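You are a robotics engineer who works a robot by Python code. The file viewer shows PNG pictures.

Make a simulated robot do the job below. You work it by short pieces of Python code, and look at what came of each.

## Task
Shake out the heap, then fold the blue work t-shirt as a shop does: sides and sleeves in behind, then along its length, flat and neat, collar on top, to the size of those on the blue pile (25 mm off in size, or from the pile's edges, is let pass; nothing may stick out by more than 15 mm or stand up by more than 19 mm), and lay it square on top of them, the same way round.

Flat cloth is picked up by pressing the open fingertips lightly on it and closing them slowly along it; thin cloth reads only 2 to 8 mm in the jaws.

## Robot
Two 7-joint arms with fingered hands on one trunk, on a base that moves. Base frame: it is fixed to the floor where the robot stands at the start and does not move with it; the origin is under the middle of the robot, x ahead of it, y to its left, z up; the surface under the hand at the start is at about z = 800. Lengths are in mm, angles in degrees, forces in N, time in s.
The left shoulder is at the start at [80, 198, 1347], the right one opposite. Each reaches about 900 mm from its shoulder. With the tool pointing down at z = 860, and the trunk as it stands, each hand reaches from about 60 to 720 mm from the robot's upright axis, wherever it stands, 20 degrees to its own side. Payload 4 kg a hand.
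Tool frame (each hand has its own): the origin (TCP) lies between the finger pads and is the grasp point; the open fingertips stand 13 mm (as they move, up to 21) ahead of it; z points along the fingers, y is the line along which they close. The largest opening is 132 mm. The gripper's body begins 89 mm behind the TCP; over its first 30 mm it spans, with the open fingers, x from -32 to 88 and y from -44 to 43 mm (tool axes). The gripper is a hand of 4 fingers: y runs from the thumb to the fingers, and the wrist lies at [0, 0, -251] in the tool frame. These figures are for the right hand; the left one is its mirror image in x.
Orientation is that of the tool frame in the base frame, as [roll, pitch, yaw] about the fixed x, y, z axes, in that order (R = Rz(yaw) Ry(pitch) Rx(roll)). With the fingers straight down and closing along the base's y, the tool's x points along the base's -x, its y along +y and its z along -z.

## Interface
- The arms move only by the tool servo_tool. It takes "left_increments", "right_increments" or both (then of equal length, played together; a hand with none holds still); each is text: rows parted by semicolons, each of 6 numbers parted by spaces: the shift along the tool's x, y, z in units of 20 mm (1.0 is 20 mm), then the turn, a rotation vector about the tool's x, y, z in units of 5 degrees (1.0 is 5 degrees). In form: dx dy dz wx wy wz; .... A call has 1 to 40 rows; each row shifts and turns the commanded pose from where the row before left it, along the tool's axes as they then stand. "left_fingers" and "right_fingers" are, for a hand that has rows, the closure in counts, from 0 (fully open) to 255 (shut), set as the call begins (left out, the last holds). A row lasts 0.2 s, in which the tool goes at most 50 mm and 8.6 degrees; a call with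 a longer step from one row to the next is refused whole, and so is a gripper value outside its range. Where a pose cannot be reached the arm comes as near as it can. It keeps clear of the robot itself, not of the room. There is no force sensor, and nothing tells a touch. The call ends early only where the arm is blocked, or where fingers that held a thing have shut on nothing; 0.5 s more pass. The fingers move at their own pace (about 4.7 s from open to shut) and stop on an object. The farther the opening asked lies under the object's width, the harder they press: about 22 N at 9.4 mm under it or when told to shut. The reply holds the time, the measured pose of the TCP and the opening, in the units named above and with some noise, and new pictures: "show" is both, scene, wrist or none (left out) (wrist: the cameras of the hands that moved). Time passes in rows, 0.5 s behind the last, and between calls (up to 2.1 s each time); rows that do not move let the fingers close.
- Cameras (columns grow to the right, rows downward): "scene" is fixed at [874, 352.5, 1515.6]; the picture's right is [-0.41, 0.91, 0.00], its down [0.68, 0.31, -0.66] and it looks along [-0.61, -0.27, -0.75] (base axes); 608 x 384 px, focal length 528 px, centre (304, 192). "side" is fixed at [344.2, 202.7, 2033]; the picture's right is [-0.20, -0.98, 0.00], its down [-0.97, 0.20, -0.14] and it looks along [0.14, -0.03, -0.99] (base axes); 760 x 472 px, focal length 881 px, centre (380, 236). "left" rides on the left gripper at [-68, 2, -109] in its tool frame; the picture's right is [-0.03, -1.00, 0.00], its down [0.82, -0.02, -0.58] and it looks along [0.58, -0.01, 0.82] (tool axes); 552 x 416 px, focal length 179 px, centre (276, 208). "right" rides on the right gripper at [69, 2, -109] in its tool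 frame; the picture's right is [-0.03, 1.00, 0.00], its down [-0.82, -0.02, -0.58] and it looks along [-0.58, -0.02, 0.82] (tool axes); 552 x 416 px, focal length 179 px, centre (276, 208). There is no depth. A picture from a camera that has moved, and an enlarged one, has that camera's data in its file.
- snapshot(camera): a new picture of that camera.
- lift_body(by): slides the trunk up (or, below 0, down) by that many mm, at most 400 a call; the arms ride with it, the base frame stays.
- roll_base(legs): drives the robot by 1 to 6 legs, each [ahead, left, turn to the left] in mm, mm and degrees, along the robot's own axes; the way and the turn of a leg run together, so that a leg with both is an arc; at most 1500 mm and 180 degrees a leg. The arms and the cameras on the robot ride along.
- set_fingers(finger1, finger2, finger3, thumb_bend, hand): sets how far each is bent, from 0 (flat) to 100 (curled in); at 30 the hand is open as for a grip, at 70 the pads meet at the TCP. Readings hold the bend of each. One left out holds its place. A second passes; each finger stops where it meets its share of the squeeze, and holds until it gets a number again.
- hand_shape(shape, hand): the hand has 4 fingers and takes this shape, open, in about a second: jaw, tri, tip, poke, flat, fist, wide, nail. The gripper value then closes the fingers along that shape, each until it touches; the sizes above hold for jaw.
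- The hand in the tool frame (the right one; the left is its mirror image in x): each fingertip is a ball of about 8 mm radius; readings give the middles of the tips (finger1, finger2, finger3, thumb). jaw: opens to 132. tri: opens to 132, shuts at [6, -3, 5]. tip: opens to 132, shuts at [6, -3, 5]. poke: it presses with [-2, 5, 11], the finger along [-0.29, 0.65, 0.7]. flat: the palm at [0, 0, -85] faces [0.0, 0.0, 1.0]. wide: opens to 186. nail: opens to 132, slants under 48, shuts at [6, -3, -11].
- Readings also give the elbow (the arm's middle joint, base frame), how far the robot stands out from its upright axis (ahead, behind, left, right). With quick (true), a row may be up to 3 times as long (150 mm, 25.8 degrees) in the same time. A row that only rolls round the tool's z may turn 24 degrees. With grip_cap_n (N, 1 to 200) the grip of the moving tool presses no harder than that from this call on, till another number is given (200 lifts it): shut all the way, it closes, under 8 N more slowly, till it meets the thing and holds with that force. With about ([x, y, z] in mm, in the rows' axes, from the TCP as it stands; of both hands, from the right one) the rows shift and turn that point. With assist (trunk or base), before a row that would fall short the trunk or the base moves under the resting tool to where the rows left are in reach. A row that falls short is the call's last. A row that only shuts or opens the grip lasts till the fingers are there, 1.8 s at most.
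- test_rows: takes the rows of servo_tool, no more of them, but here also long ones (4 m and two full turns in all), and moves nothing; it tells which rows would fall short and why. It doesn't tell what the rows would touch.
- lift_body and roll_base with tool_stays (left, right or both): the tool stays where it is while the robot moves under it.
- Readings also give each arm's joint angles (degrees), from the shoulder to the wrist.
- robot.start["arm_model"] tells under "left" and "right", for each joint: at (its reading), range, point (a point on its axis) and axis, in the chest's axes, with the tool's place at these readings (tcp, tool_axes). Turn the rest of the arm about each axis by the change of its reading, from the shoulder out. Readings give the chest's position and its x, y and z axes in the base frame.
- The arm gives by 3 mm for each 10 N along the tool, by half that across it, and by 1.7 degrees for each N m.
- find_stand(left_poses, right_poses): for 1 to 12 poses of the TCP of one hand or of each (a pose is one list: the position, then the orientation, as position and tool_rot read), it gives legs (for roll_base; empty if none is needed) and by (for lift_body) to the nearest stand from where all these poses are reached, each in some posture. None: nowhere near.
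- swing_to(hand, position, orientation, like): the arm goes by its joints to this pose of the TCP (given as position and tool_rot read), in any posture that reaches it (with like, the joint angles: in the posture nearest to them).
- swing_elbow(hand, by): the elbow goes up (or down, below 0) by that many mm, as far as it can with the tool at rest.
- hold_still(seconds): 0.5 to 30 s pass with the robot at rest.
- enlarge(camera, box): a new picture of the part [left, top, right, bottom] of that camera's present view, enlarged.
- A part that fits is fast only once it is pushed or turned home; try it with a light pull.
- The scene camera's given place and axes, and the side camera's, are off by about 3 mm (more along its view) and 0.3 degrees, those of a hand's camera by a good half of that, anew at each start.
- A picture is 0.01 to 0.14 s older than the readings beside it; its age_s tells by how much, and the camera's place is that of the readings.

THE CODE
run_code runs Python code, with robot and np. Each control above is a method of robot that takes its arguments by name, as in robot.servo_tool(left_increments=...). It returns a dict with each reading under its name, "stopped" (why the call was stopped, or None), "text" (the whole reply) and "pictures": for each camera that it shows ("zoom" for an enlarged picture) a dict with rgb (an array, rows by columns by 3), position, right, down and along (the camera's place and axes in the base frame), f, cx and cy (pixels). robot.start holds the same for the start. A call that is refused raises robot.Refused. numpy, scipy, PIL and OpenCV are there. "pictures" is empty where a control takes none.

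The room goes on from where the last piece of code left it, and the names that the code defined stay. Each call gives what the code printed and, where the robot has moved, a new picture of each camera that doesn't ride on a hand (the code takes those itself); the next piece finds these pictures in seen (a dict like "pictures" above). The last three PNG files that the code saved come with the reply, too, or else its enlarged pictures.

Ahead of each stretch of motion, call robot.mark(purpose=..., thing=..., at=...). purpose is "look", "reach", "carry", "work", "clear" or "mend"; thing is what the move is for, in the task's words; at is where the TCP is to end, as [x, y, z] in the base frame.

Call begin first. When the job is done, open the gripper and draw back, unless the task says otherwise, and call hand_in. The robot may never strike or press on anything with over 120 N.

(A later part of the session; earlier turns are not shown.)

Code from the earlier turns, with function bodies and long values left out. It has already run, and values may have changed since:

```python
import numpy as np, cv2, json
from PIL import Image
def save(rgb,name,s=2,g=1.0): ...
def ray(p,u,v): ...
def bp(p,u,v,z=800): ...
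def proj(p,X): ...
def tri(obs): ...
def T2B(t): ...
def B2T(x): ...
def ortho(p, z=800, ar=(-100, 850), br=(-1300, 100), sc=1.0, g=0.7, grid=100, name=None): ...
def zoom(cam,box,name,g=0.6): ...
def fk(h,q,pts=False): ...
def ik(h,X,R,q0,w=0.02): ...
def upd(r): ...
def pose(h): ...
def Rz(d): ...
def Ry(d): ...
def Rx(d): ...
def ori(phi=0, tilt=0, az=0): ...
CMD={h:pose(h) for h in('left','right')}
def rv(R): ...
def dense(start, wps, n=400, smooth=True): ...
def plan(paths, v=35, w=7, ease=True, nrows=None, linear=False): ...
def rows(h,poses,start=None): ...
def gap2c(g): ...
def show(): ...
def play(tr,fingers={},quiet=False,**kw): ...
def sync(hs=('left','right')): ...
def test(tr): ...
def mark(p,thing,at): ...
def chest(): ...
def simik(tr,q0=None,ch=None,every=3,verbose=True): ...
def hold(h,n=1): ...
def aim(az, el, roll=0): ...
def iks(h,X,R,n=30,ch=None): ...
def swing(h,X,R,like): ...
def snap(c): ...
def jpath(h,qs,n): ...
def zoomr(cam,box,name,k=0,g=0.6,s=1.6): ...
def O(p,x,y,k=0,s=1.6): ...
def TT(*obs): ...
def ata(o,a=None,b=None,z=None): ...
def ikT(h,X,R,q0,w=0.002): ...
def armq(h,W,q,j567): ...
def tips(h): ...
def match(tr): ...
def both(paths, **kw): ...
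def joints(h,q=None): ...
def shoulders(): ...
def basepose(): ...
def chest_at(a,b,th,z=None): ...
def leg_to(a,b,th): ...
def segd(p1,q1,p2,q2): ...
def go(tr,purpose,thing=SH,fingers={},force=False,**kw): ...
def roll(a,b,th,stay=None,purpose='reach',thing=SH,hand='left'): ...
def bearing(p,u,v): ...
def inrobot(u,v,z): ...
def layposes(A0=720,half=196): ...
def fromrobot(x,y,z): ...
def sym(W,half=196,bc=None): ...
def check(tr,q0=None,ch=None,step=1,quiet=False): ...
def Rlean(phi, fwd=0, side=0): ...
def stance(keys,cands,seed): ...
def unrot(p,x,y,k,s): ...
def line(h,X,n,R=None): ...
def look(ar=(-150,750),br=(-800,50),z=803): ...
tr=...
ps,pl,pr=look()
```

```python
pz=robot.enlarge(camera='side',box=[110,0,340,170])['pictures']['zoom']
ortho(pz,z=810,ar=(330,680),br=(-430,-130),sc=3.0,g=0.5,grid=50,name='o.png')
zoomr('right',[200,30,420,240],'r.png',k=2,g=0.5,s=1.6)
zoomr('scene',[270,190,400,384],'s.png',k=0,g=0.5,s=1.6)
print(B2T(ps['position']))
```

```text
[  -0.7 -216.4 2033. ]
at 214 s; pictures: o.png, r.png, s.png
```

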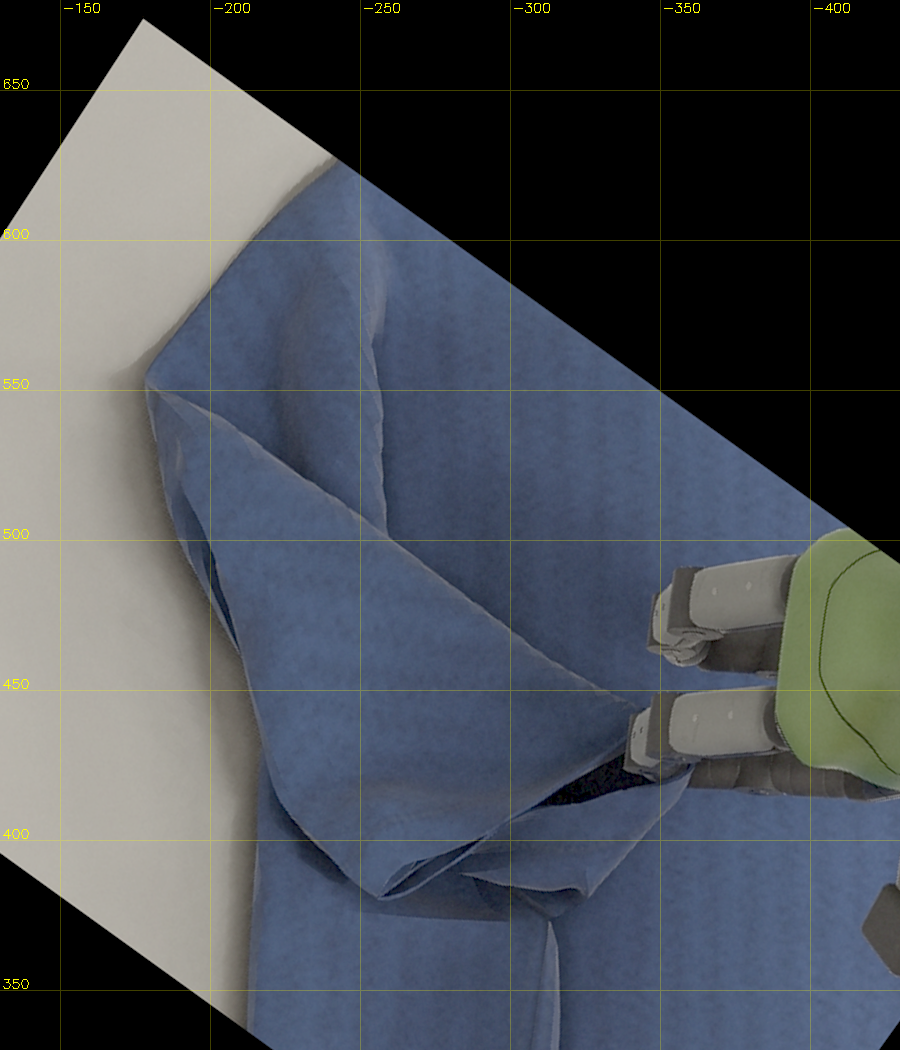

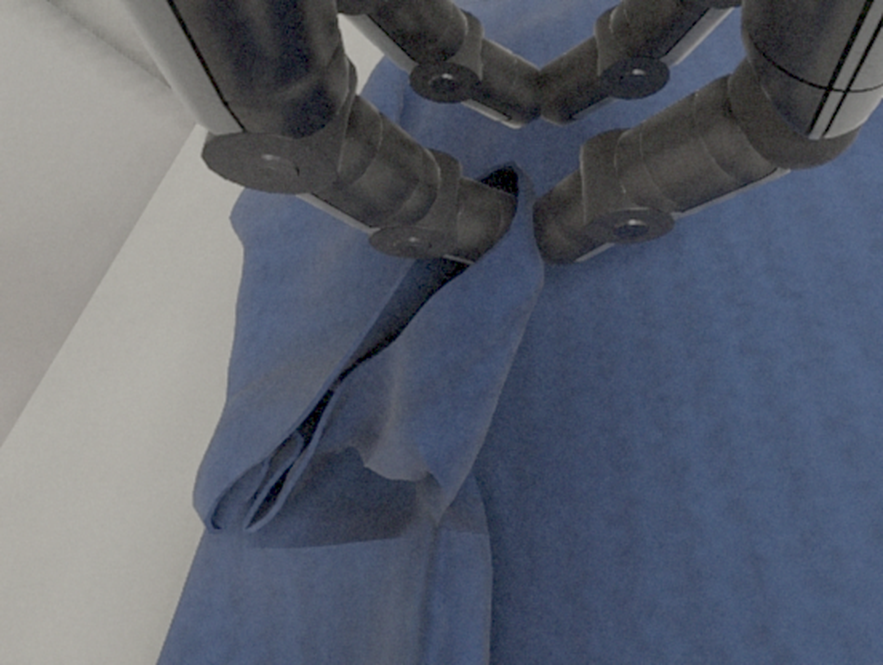

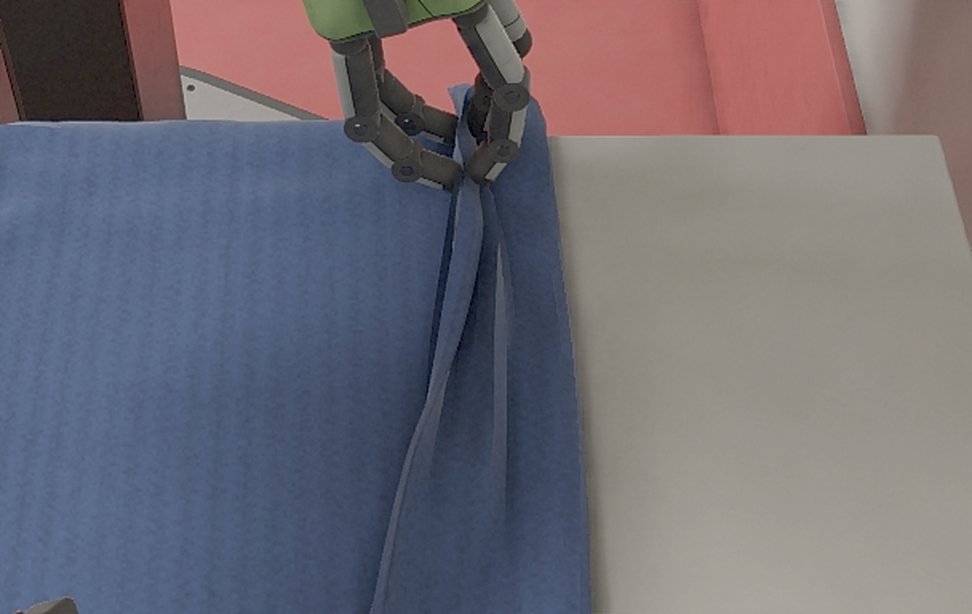

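```python
tr=plan({'left':[((28,-257,828),Rlean(180,6,10))],'right':[((420,-370,838),Rlean(0,10,22))]},v=12,w=4,ease=False)
r=go(tr,'work')
# open while the outer tips stay, then brush the ridge over
trL=line('left',(28,-272,830),7,Rlean(180,2,2))
trR=line('right',(420,-376,846),7,Rlean(0,10,16))
r=go({'left':trL,'right':trR},'clear',fingers={'left':gap2c(34),'right':gap2c(44)})
tr=plan({'left':[((28,-292,829),Rlean(180,2,0)),((28,-308,836),Rlean(180,4,0)),((24,-312,885),Rlean(180,10,0))],
 'right':[((422,-384,870),Rlean(0,10,14)),((424,-380,895),Rlean(0,10,12)),((428,-360,925),Rlean(0,10,10))]},v=14,w=4)
r=go(tr,'clear')
ps,pl,pr=look()
```

```text
left end q [ -62.  -10.   41.   70.   29. -116.  -56.] {'err': 0, 'j2': -14, 'marg': 41, 'wb': -255, 'zmin': 1068, 'body': 222}
right end q [  61.  -11.   51.   56.   52. -101.  -53.] {'err': 0, 'j2': -11, 'marg': 44, 'wb': -361, 'zmin': 1068, 'body': 216}
arms apart 170 OK
t 215.1 rows 4
left [  27.7 -257.   828.1] err [-0.3 -0.   0.1] 0.3 deg gap 0.0 q [-62.3, -10.2, 41.2, 70.0, 29.0, -116.2, -55.4]
right [ 419.3 -369.3  837.5] err [-0.7  0.7 -0.5] 0.2 deg gap 0.0 q [61.3, -11.1, 51.2, 55.9, 52.5, -101.7, -53.1]
left end q [ -59.   -7.   43.   65.   40. -122.  -54.] {'err': 0, 'j2': -10, 'marg': 42, 'wb': -259, 'zmin': 1076, 'body': 224}
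right end q [  59.  -11.   53.   57.   47. -104.  -49.] {'err': 0, 'j2': -11, 'marg': 46, 'wb': -371, 'zmin': 1070, 'body': 215}
arms apart 190 OK
t 217.3 rows 7
left [  27.2 -271.6  830.3] err [-0.8  0.4  0.3] 0.3 deg gap 36.0 q [-59.5, -7.6, 43.6, 64.7, 40.5, -122.1, -53.3]
right [ 419.4 -374.6  845.4] err [-0.6  1.4 -0.6] 0.1 deg gap 43.9 q [58.8, -11.5, 53.2, 56.7, 47.4, -104.5, -49.2]
left end q [ -64.  -18.   51.   76.   44. -124.  -48.] {'err': 0, 'j2': -18, 'marg': 40, 'wb': -275, 'zmin': 1080, 'body': 221}
right end q [  53.  -10.   64.   55.   48. -119.  -35.] {'err': 0, 'j2': -12, 'marg': 45, 'wb': -360, 'zmin': 1077, 'body': 212}
arms apart 170 OK
t 220.3 rows 10
left [  23.3 -311.5  885.1] err [-0.7  0.5  0.1] 0.4 deg gap 34.6 q [-64.0, -17.9, 52.2, 75.5, 43.4, -124.2, -47.6]
right [ 427.1 -359.   924.6] err [-0.9  1.  -0.4] 0.4 deg gap 43.9 q [53.6, -10.7, 64.2, 55.1, 48.4, -119.0, -35.6]
at 220 s; pictures: scene, side, o.png, l.png, r.png
```

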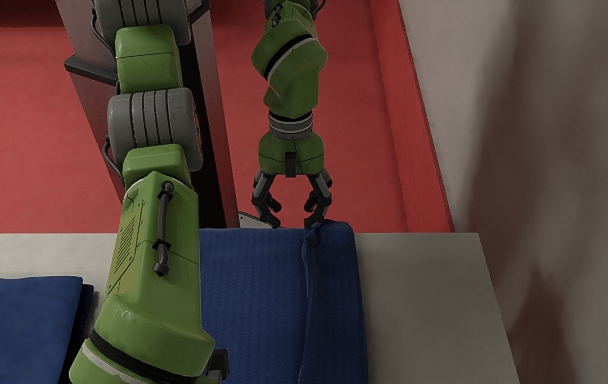

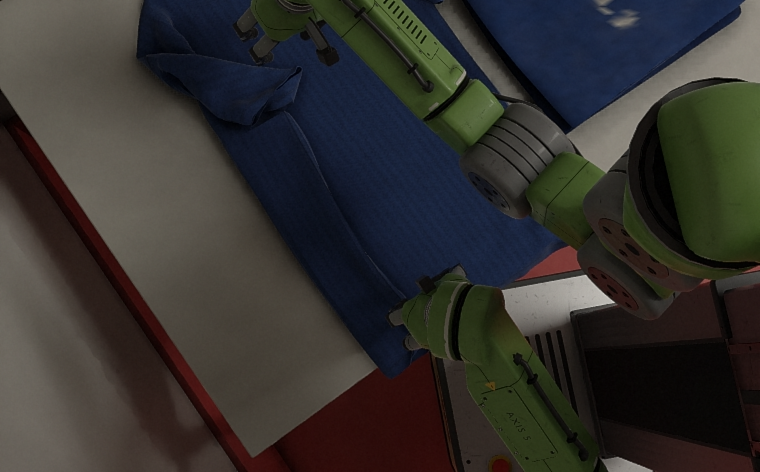

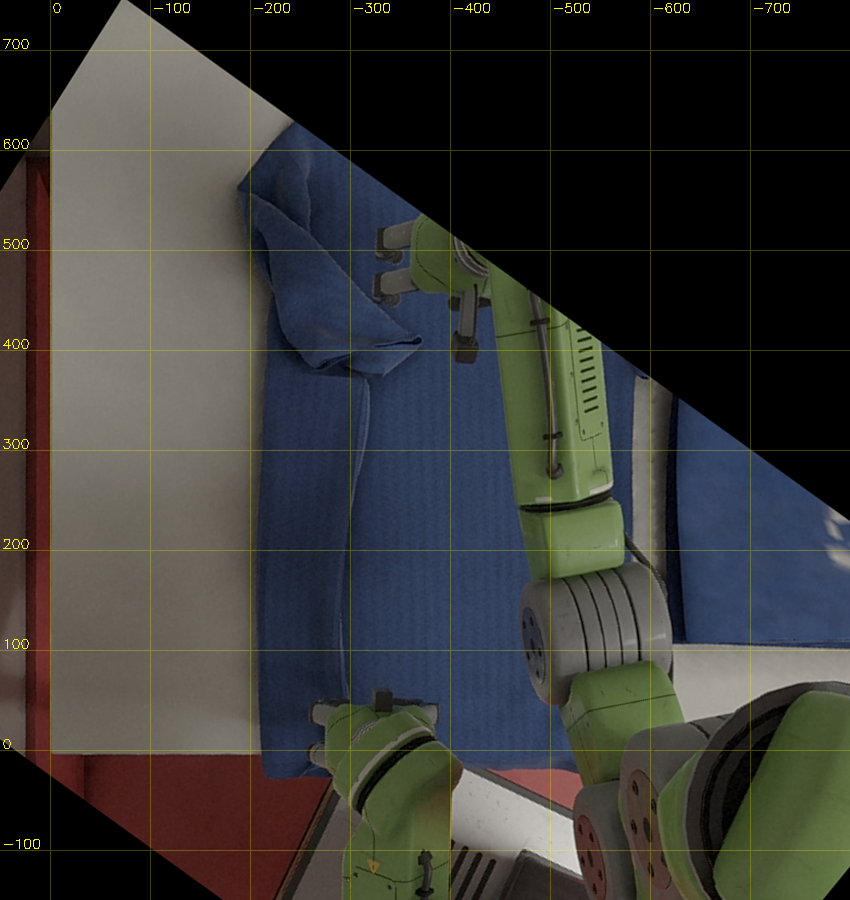

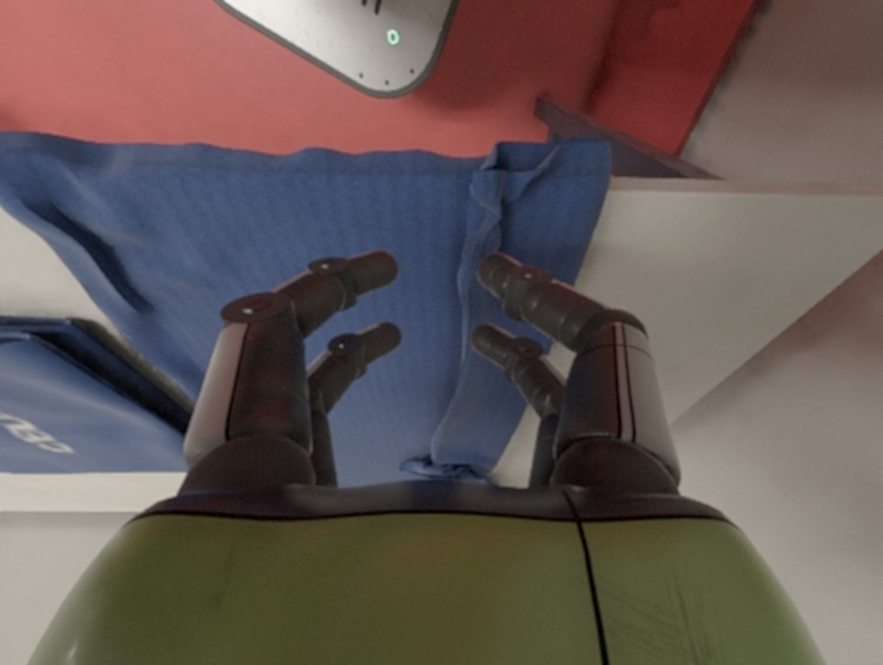

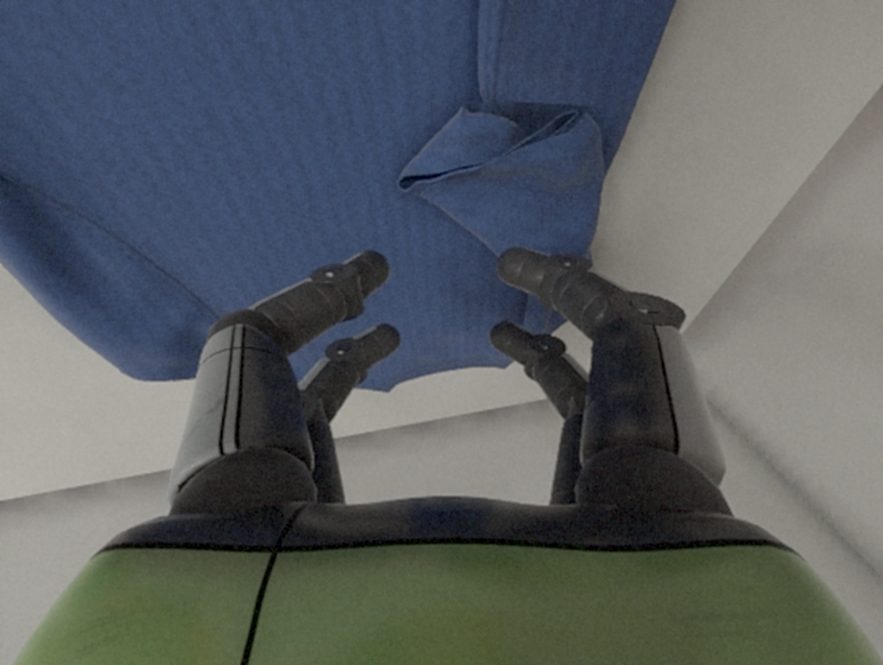

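```python
pz=robot.enlarge(camera='side',box=[110,0,340,170])['pictures']['zoom']
ortho(pz,z=815,ar=(330,680),br=(-430,-130),sc=3.0,g=0.5,grid=50,name='o.png')
pzr=zoomr('right',[235,40,405,170],'r.png',k=2,g=0.5,s=1.8)
pzl=zoomr('left',[270,70,400,200],'l.png',k=2,g=0.6,s=1.8)
```

```text
at 220 s; pictures: o.png, r.png, l.png
```

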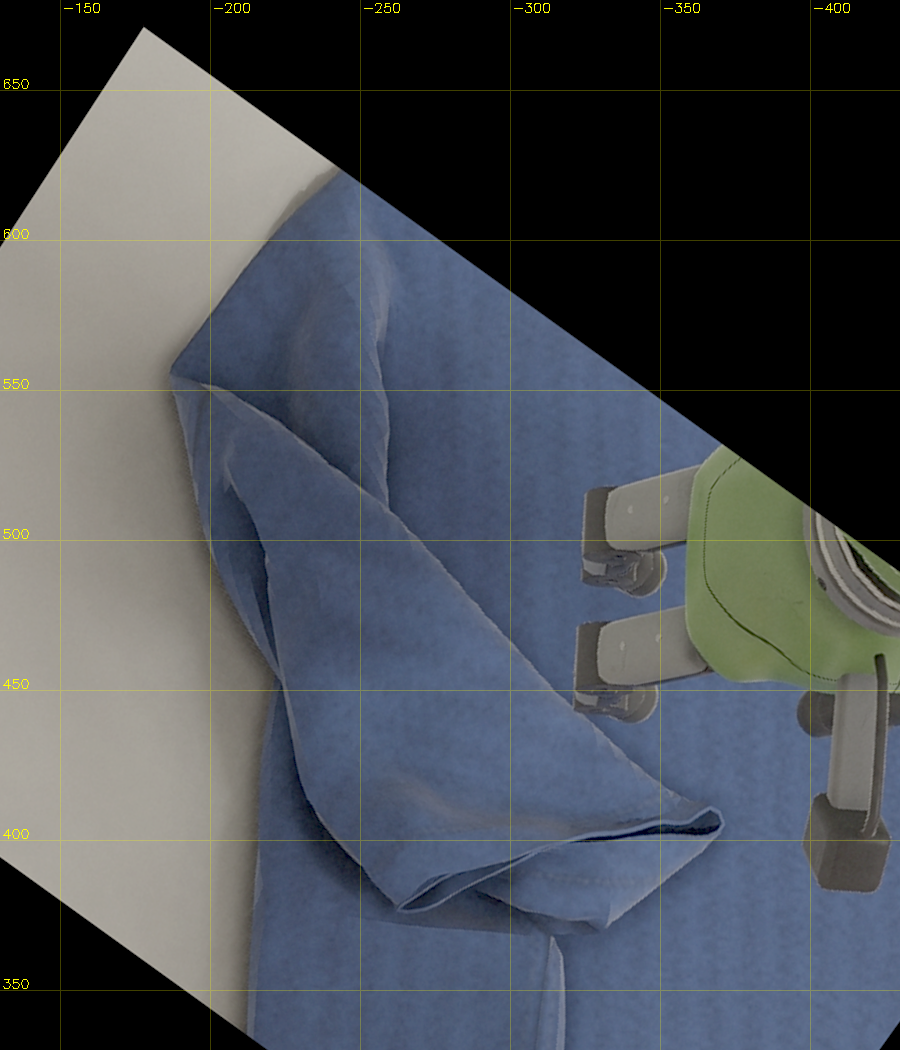

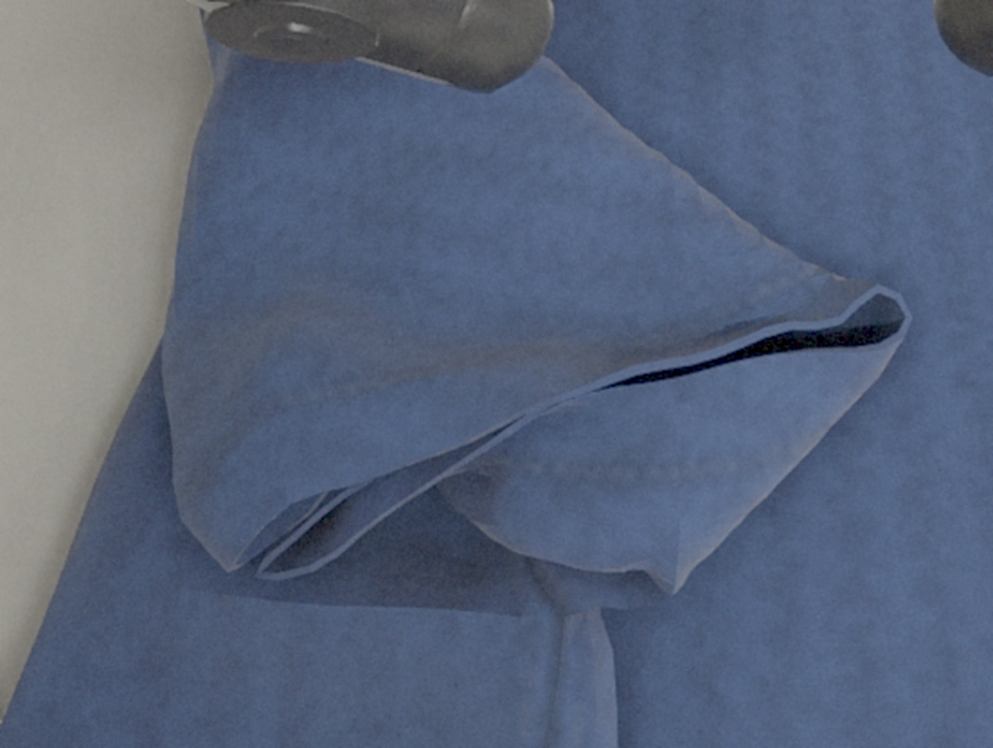

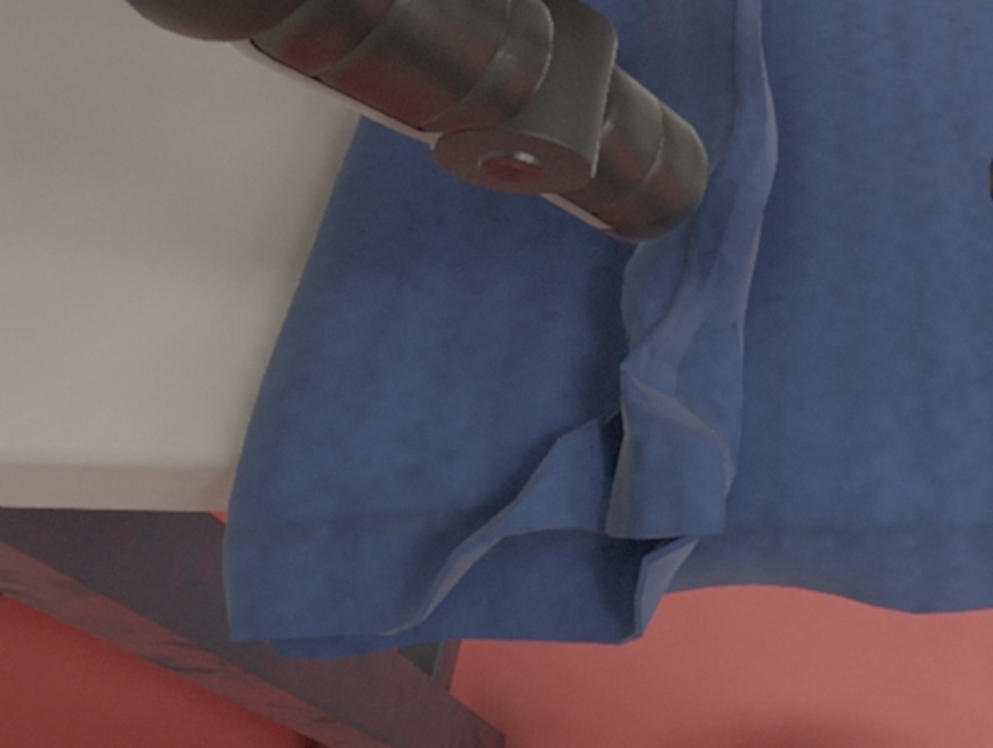

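```python
def OO(p,a,b,z):
    u,v=proj(p,T2B(np.array([a,b,z],float)));return (p,u,v)
def oxy(x,y,ar,br,sc): return ar[1]-y/sc, br[1]-x/sc
for nm,(x,y),(x2,y2) in [('C1',(400,908),(245,572)),('H',(715,815),(890,295)),('C2',(606,927),(678,592)),('armpit',(552,935),(590,610)),('cross',(545,852),(590,390)),('edge',(305,800),(178,480))]:
    a,b=oxy(x,y,(330,680),(-430,-130),3.0)
    print(nm,TT(OO(pz,a,b,815),O(pzr,x2,y2,2,1.8)))
pzl2=zoomr('left',[235,265,325,320],'l.png',k=2,g=0.6,s=1.8)
pzs=zoomr('scene',[280,205,380,275],'s.png',k=0,g=0.55,s=1.6)
```

```text
C1 (array([ 370.8, -262.2,  838. ]), [[-1.0, -0.7], [-0.0, -2.2]])
H (array([ 402.1, -365.6,  836.2]), [[-1.1, -1.3], [-0.3, -3.0]])
C2 (array([ 365.5, -329.9,  834.1]), [[-0.8, -0.3], [-0.6, -1.4]])
armpit (array([ 365.8, -313.2,  823.5]), [[-0.1, 0.1], [0.1, 0.2]])
cross (array([ 394.9, -310.8,  823.1]), [[-2.1, -2.1], [-0.5, -5.2]])
edge (array([ 398.3, -232.9,  825.6]), [[14.8, 16.2], [-1.3, 38.6]])
at 220 s; pictures: l.png, s.png
```

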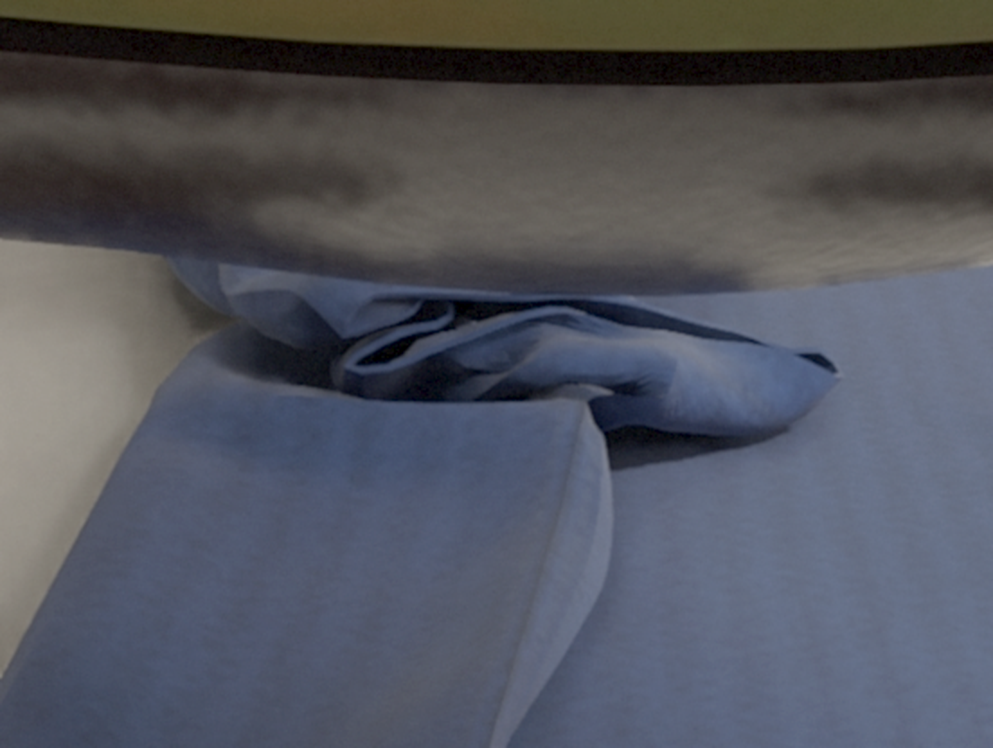

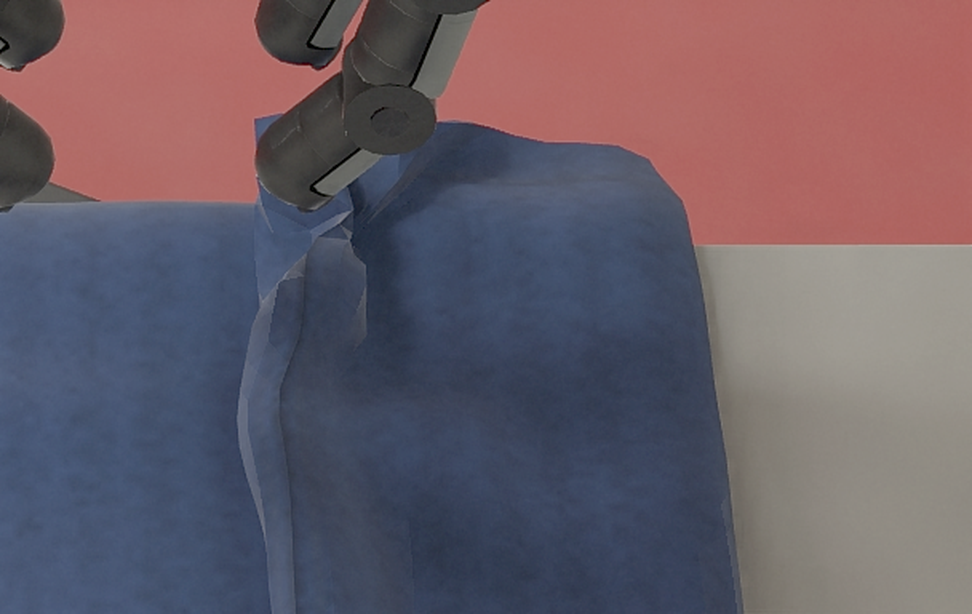

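```python
for nm,x,y,a in [('C1',345,335,371),('lobe bottom',290,345,392),('lobe side',228,295,400),('lower lobe',350,372,371),('gusset in',450,310,385),('top',400,285,400),('flap',300,388,370),('flap2',240,340,410),('armpit',585,400,366),('H',838,372,402),('C2',680,415,366)]:
    print(nm,ata(O(pzl2,x,y,2,1.8),a=a))
print(TT(OO(pz,*oxy(715,815,(330,680),(-430,-130),3.0),815),O(pzr,890,295,2,1.8),O(pzl2,830,362,2,1.8)))
print(TT(O(pzr,890,295,2,1.8),O(pzl2,830,362,2,1.8)))
print(TT(O(pzr,235,570,2,1.8),O(pzl2,345,335,2,1.8)))
print(TT(O(pzr,262,575,2,1.8),O(pzl2,350,372,2,1.8)))
print(TT(O(pzr,590,610,2,1.8),O(pzl2,585,400,2,1.8)))
```

```text
C1 [ 371.  -264.2  835.5]
lobe bottom [ 392.  -249.6  826.2]
lobe side [ 400.  -235.7  833.7]
lower lobe [ 371.  -264.8  828.1]
gusset in [ 385.  -285.3  836. ]
top [ 400.  -273.6  836.1]
flap [ 370.  -254.1  825.1]
flap2 [ 410.  -235.7  821. ]
armpit [ 366.  -314.4  824.6]
H [ 402.  -371.2  818. ]
C2 [ 366.  -334.4  821.8]
(array([ 407.8, -367.5,  818.6]), [[-1.4, -0.5], [-8.6, -2.7], [5.6, 1.1]])
(array([ 408.5, -367.3,  818.3]), [[-7.9, -0.7], [6.2, 1.0]])
(array([ 371.4, -262.2,  836.7]), [[-8.7, -1.1], [5.4, 3.8]])
(array([ 371.7, -262.6,  829.2]), [[-8.8, -1.1], [5.6, 3.8]])
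(array([ 365.5, -314.1,  824.9]), [[-1.1, -0.0], [0.7, 0.3]])
at 220 s; pictures: none, as the robot has not moved
```

```python
pz2=robot.enlarge(camera='side',box=[350,290,450,390])['pictures']['zoom']
ortho(pz2,z=815,ar=(-50,90),br=(-350,-190),sc=6.0,g=0.5,grid=20,name='o.png')
ortho(pzl,z=815,ar=(-50,90),br=(-350,-190),sc=6.0,g=0.6,grid=20,name='l.png')
ortho(pzs,z=815,ar=(-50,90),br=(-350,-190),sc=6.0,g=0.5,grid=20,name='s.png')
print(B2T(pzl['position']),B2T(pzs['position']))
```

```text
[ -62.8 -313.8  982.1] [ 544.1 -296.  1515.6]
at 220 s; pictures: o.png, l.png, s.png
```

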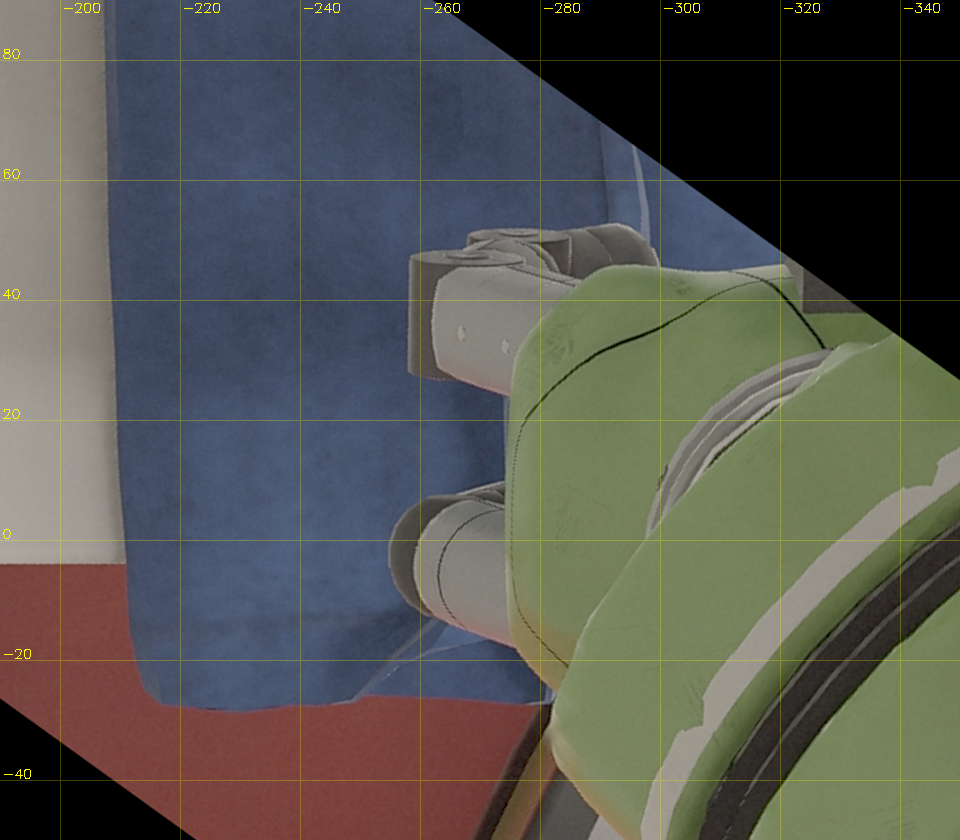

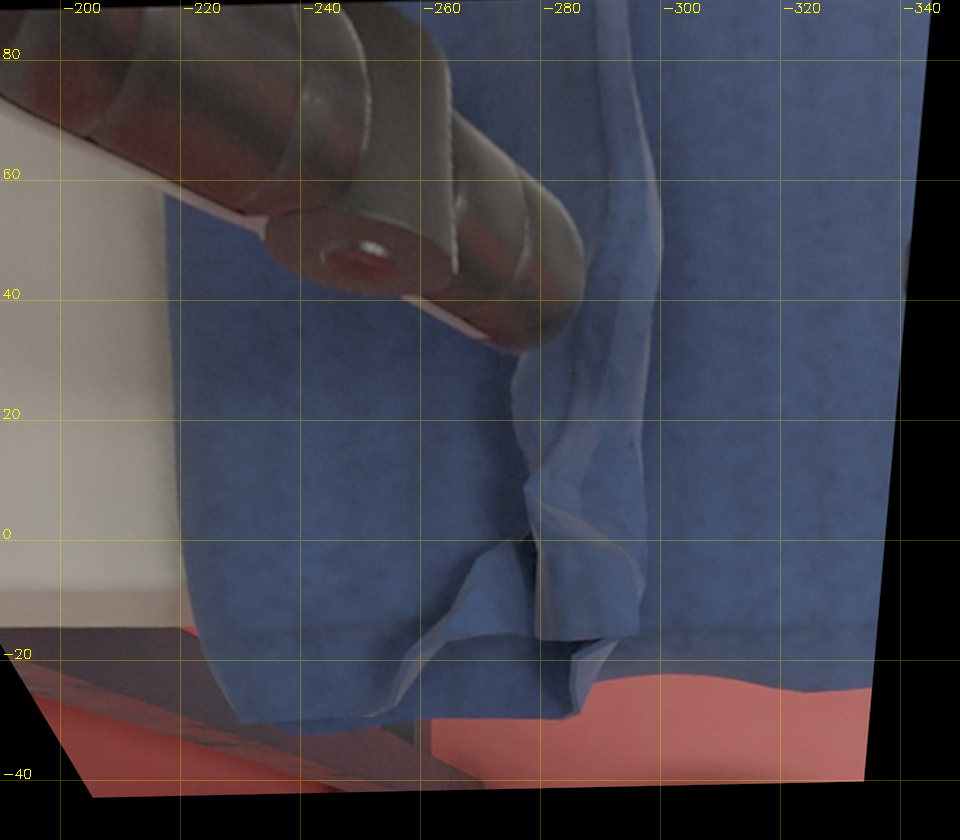

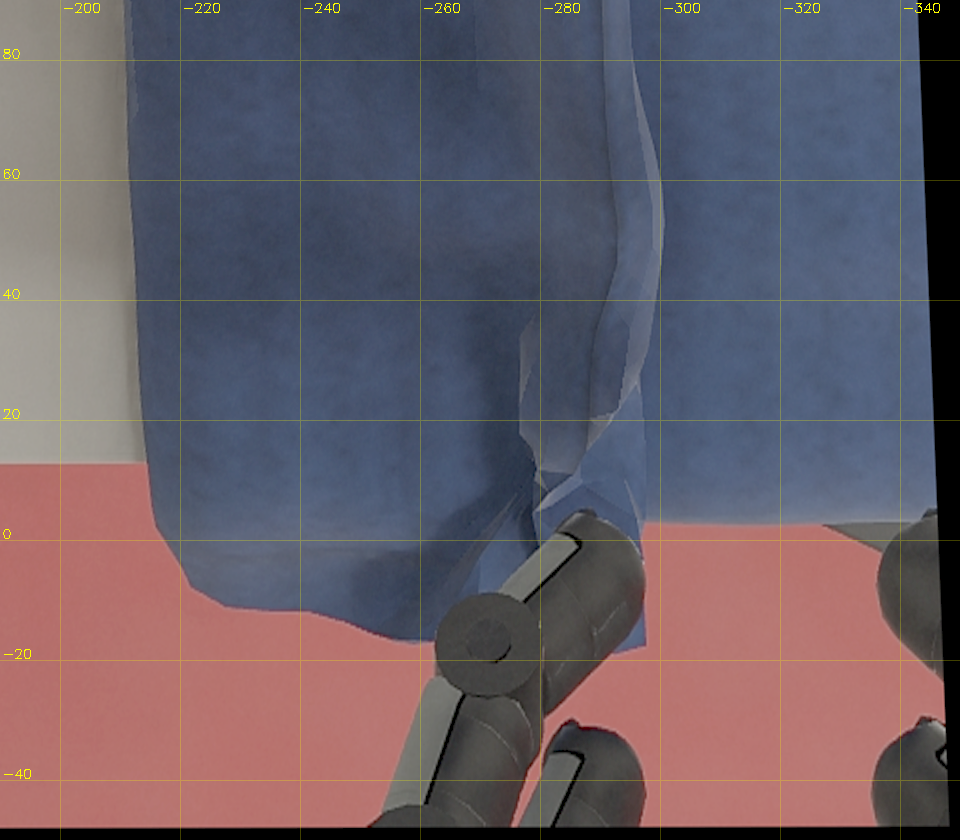

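```python
def tcp_for(h,P,R,pair='near',dz=5):
    # TCP so that the camera-side ('near') pair's middle is at P
    sx=(1 if h=='right' else -1)*(1 if pair=='near' else -1 if pair=='far' else 0)
    return np.array(P,float)-R@np.array([18*sx,0,dz])
Rg=Rlean(0,20,-35)
Xg=tcp_for('right',(398,-247,832),Rg);print(Xg)
keysR=[(Xg-50*Rg[:,2],Rg),(Xg,Rg),(tcp_for('right',(430,-215,900),Rlean(5,20,-25)),Rlean(5,20,-25)),(tcp_for('right',(500,-190,995),Rlean(15,20,0)),Rlean(15,20,0)),(tcp_for('right',(505,-330,970),Rlean(25,20,20)),Rlean(25,20,20)),(tcp_for('right',(500,-425,835),Rlean(35,15,35)),Rlean(35,15,35))]
for k in range(1,len(keysR)+1):
    tr=plan({'right':keysR[:k]},v=30,w=7);print(k);check(tr)
```

```text
[ 413.2 -240.8  840.9]
1
right end q [  15.   25.   33.   26.    3. -120.   -6.] {'err': 0, 'j2': -10, 'marg': 43, 'wb': -78, 'zmin': 1073, 'body': 218}
arms apart 105 NOT OK
2
right end q [  18.   27.   28.   25.   -2. -111.  -10.] {'err': 0, 'j2': -10, 'marg': 42, 'wb': -82, 'zmin': 1034, 'body': 217}
arms apart 105 NOT OK
3
right end q [  21.   26.   36.   30.    6. -115.  -19.] {'err': 0, 'j2': -10, 'marg': 42, 'wb': -80, 'zmin': 1036, 'body': 217}
arms apart 105 NOT OK
4
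right end q [  31.   29.   44.   35.   25. -111.  -37.] {'err': 0, 'j2': -10, 'marg': 42, 'wb': -79, 'zmin': 1042, 'body': 217}
arms apart 105 NOT OK
5
right end q [  55.    6.   53.   54.   49. -108.  -64.] {'err': 0, 'j2': -10, 'marg': 42, 'wb': -83, 'zmin': 1041, 'body': 217}
arms apart 106 NOT OK
6
right end q [  73.   13.   32.   44.   65.  -95. -104.] {'err': 0, 'j2': -10, 'marg': 34, 'wb': -86, 'zmin': 1037, 'body': 217}
arms apart 106 NOT OK
at 220 s; pictures: none, as the robot has not moved
```

```python
for XL,RL in [((-10,-230,885),Rlean(180,10,0)),((-20,-190,885),Rlean(180,10,0)),((-40,-200,885),Rlean(180,15,0)),((0,-170,885),Rlean(180,10,0))]:
    t1=both({'left':[(XL,RL)],'right':[((425,-290,915),Rlean(0,16,-12)),keysR[0]]},v=30,w=7)
    print(XL);check(t1)
    t2=plan({'right':keysR},v=30,w=7);t2['left']=t1['left']+[t1['left'][-1]]*(len(t2['right'])-len(t1['left']));check(t2)
```

```text
(-10, -230, 885)
left end q [ -50.  -22.   52.   81.   47. -126.  -60.] {'err': 0, 'j2': -22, 'marg': 38, 'wb': -230, 'zmin': 1133, 'body': 224}
right end q [  15.   25.   33.   26.    3. -120.   -6.] {'err': 0, 'j2': -10, 'marg': 43, 'wb': -78, 'zmin': 1073, 'body': 218}
arms apart 172 OK
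right end q [  73.   13.   32.   44.   65.  -95. -104.] {'err': 0, 'j2': -10, 'marg': 34, 'wb': -86, 'zmin': 1037, 'body': 217}
left end q [ -50.  -22.   52.   81.   47. -126.  -60.] {'err': 0, 'j2': -22, 'marg': 38, 'wb': -230, 'zmin': 1133, 'body': 224}
arms apart 172 OK
(-20, -190, 885)
left end q [ -43.  -21.   51.   80.   49. -126.  -66.] {'err': 0, 'j2': -21, 'marg': 38, 'wb': -190, 'zmin': 1133, 'body': 224}
right end q [  15.   25.   33.   26.    3. -120.   -6.] {'err': 0, 'j2': -10, 'marg': 43, 'wb': -78, 'zmin': 1073, 'body': 218}
arms apart 174 OK
right end q [  73.   13.   32.   44.   65.  -95. -104.] {'err': 0, 'j2': -10, 'marg': 34, 'wb': -86, 'zmin': 1037, 'body': 217}
left end q [ -43.  -21.   51.   80.   49. -126.  -66.] {'err': 0, 'j2': -21, 'marg': 38, 'wb': -190, 'zmin': 1133, 'body': 224}
arms apart 174 OK
(-40, -200, 885)
left end q [ -42.  -29.   50.   90.   47. -120.  -70.] {'err': 0, 'j2': -29, 'marg': 40, 'wb': -200, 'zmin': 1130, 'body': 224}
right end q [  15.   25.   33.   26.    3. -120.   -6.] {'err': 0, 'j2': -10, 'marg': 43, 'wb': -78, 'zmin': 1073, 'body': 218}
arms apart 174 OK
right end q [  73.   13.   32.   44.   65.  -95. -104.] {'err': 0, 'j2': -10, 'marg': 34, 'wb': -86, 'zmin': 1037, 'body': 217}
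left end q [ -42.  -29.   50.   90.   47. -120.  -70.] {'err': 0, 'j2': -29, 'marg': 40, 'wb': -200, 'zmin': 1130, 'body': 224}
arms apart 174 OK
(0, -170, 885)
left end q [ -41.  -15.   50.   76.   48. -126.  -68.] {'err': 0, 'j2': -18, 'marg': 38, 'wb': -170, 'zmin': 1133, 'body': 224}
right end q [  15.   25.   33.   26.    3. -120.   -6.] {'err': 0, 'j2': -10, 'marg': 43, 'wb': -78, 'zmin': 1073, 'body': 218}
arms apart 175 OK
right end q [  73.   13.   32.   44.   65.  -95. -104.] {'err': 0, 'j2': -10, 'marg': 34, 'wb': -86, 'zmin': 1037, 'body': 217}
left end q [ -41.  -15.   50.   76.   48. -126.  -68.] {'err': 0, 'j2': -18, 'marg': 38, 'wb': -170, 'zmin': 1133, 'body': 224}
arms apart 175 OK
at 220 s; pictures: none, as the robot has not moved
```

```python
t1=both({'right':[((425,-290,915),Rlean(0,16,-12)),(Xg-38*Rg[:,2],Rg)],'left':[((-10,-230,885),Rlean(180,10,0))]},v=30,w=7)
r=go({'right':t1['right'],'left':t1['left']},'reach',thing='left sleeve of the blue work t-shirt',fingers={'right':gap2c(34)})
pr=snap('right');save(pr['rgb'],'r.png',1.6,0.55)
pzl=zoomr('left',[200,240,340,320],'l.png',k=2,g=0.6,s=1.8)
pz=robot.enlarge(camera='side',box=[110,0,340,170])['pictures']['zoom']
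ortho(pz,z=832,ar=(330,680),br=(-430,-130),sc=3.0,g=0.5,grid=50,name='o.png')
print(tips('right'))
```

```text
right end q [  16.   26.   32.   26.    2. -118.   -7.] {'err': 0, 'j2': -10, 'marg': 44, 'wb': -85, 'zmin': 1064, 'body': 218}
left end q [ -50.  -22.   52.   81.   47. -126.  -60.] {'err': 0, 'j2': -22, 'marg': 38, 'wb': -230, 'zmin': 1133, 'body': 224}
arms apart 172 OK
t 222.5 rows 9
left [ -10.9 -229.9  885. ] err [-0.9  0.1  0. ] 0.3 deg gap 34.6 q [-50.5, -22.2, 51.9, 81.5, 47.4, -127.0, -58.7]
right [ 399.6 -219.1  870.3] err [-0.6  1.2  0.2] 0.2 deg gap 35.6 q [15.7, 23.9, 35.8, 24.2, 1.8, -117.9, -7.7]
[[ 384.2 -204.6  847.2]
 [ 418.4 -197.5  857.1]
 [ 417.7 -237.6  885. ]
 [ 383.8 -246.1  875.4]]
at 222 s; pictures: scene, side, r.png, l.png, o.png
```

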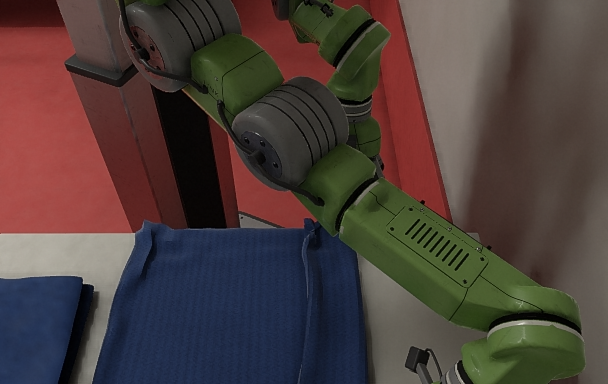

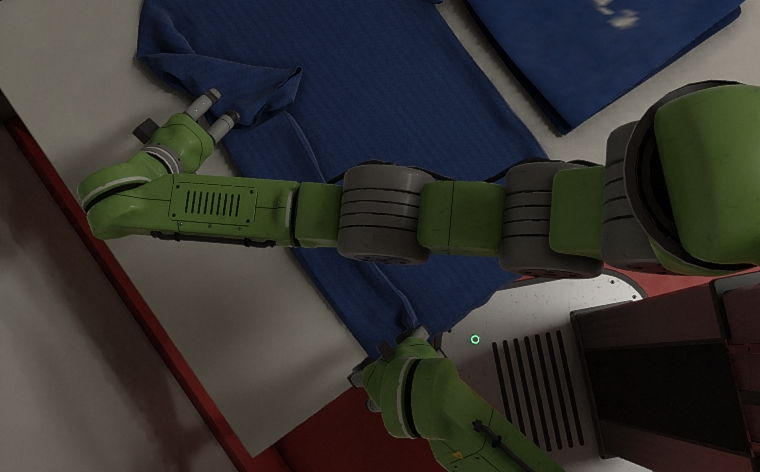

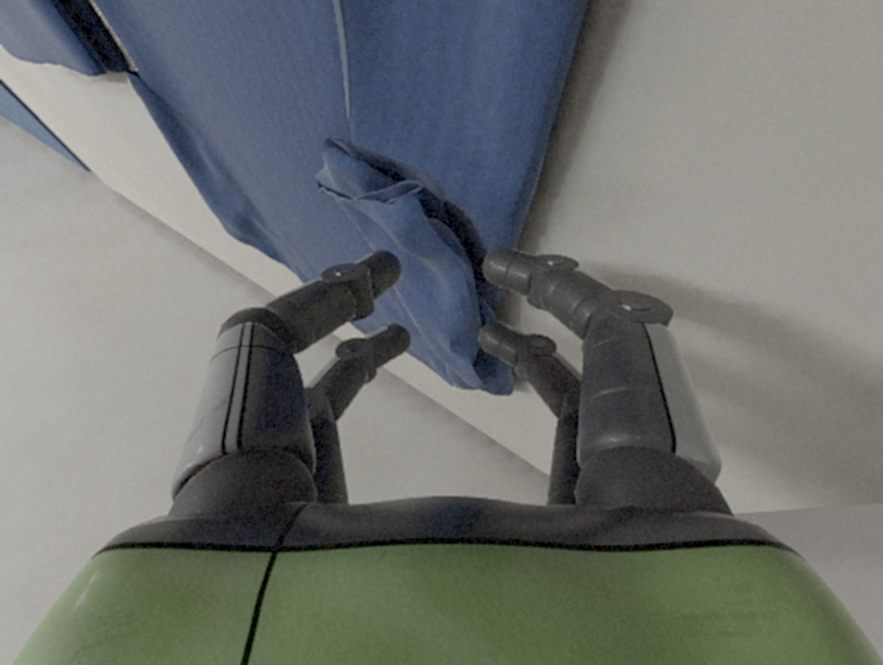

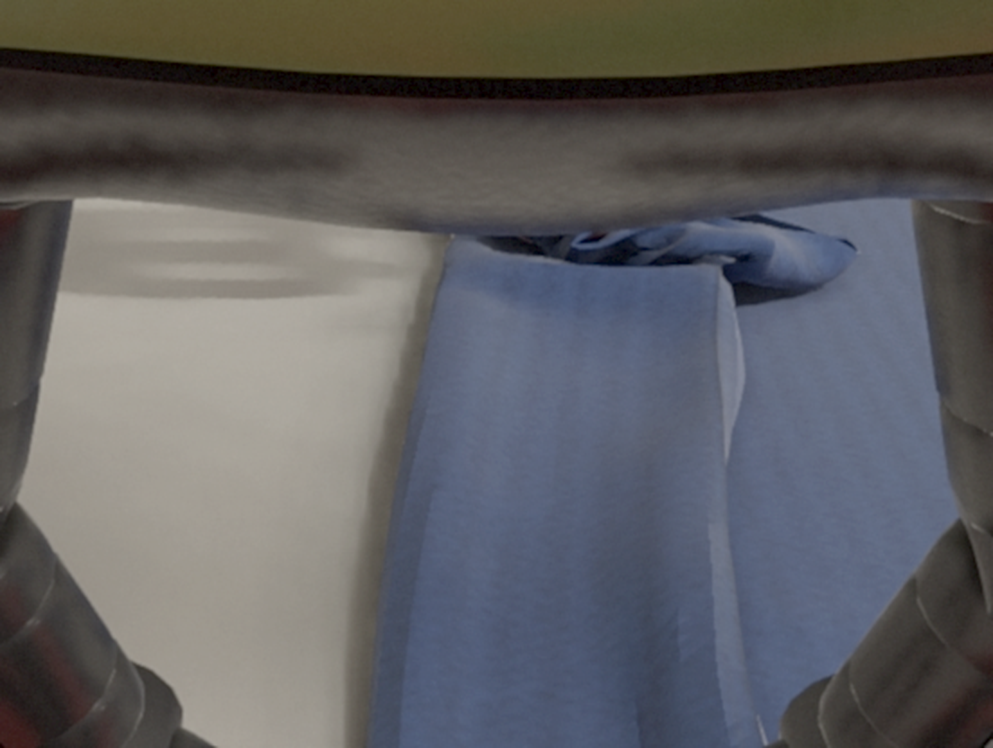

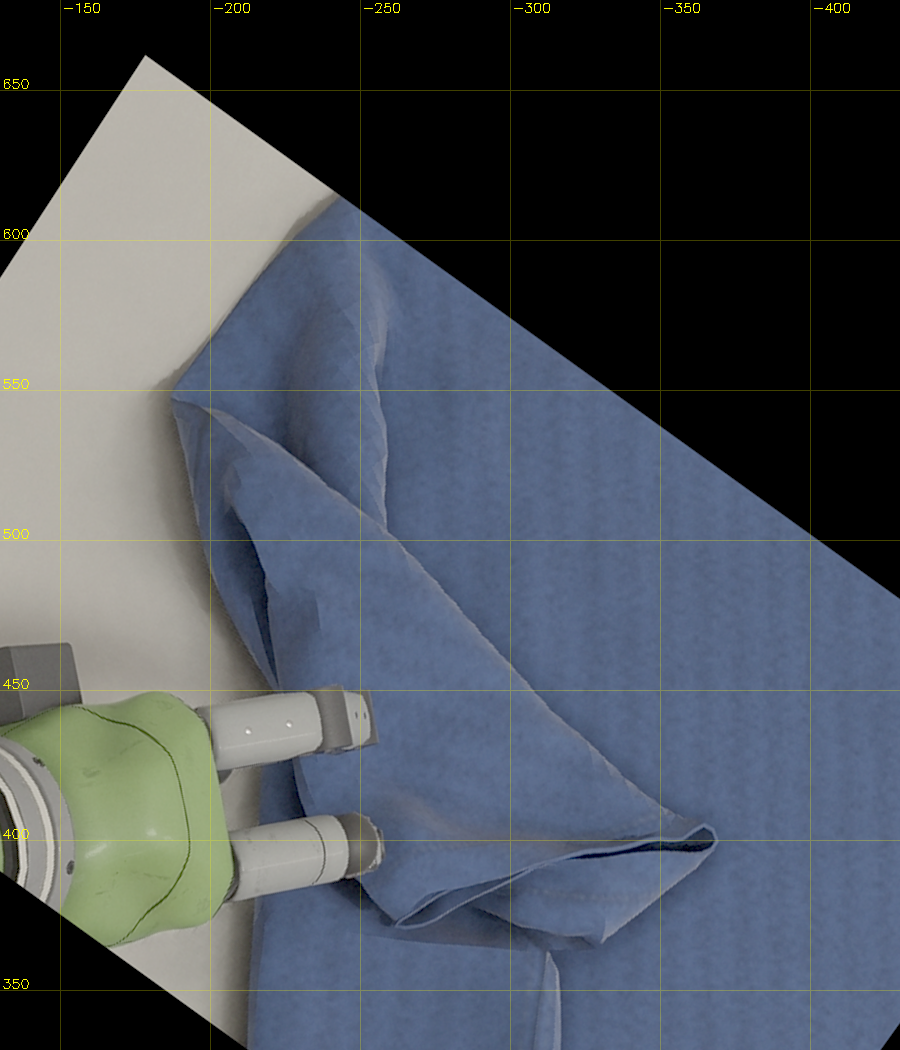

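```python
pzr=robot.enlarge(camera='right',box=[185,70,345,260])['pictures']['zoom']
def overlay(p,pts,name,s=1.6,g=0.55,k=0,r=4):
    im=np.clip(255*(p['rgb']/255.)**g,0,255).astype(np.uint8)
    im=cv2.resize(im,None,fx=s,fy=s,interpolation=cv2.INTER_CUBIC)
    for i,X in enumerate(pts):
        u,v=proj(p,T2B(np.array(X,float)));cv2.circle(im,(int(u*s),int(v*s)),r,[(255,0,0),(0,255,0),(255,255,0),(255,0,255)][i%4],-1)
    Image.fromarray(np.ascontiguousarray(np.rot90(im,k))).save(name)
overlay(pzr,[(398,-247,832),Xg+Rg@[18,25,9],Xg+Rg@[18,-25,9],(371,-262,837)],'r.png',s=2,k=2)
```

```text
at 222 s; pictures: r.png
```

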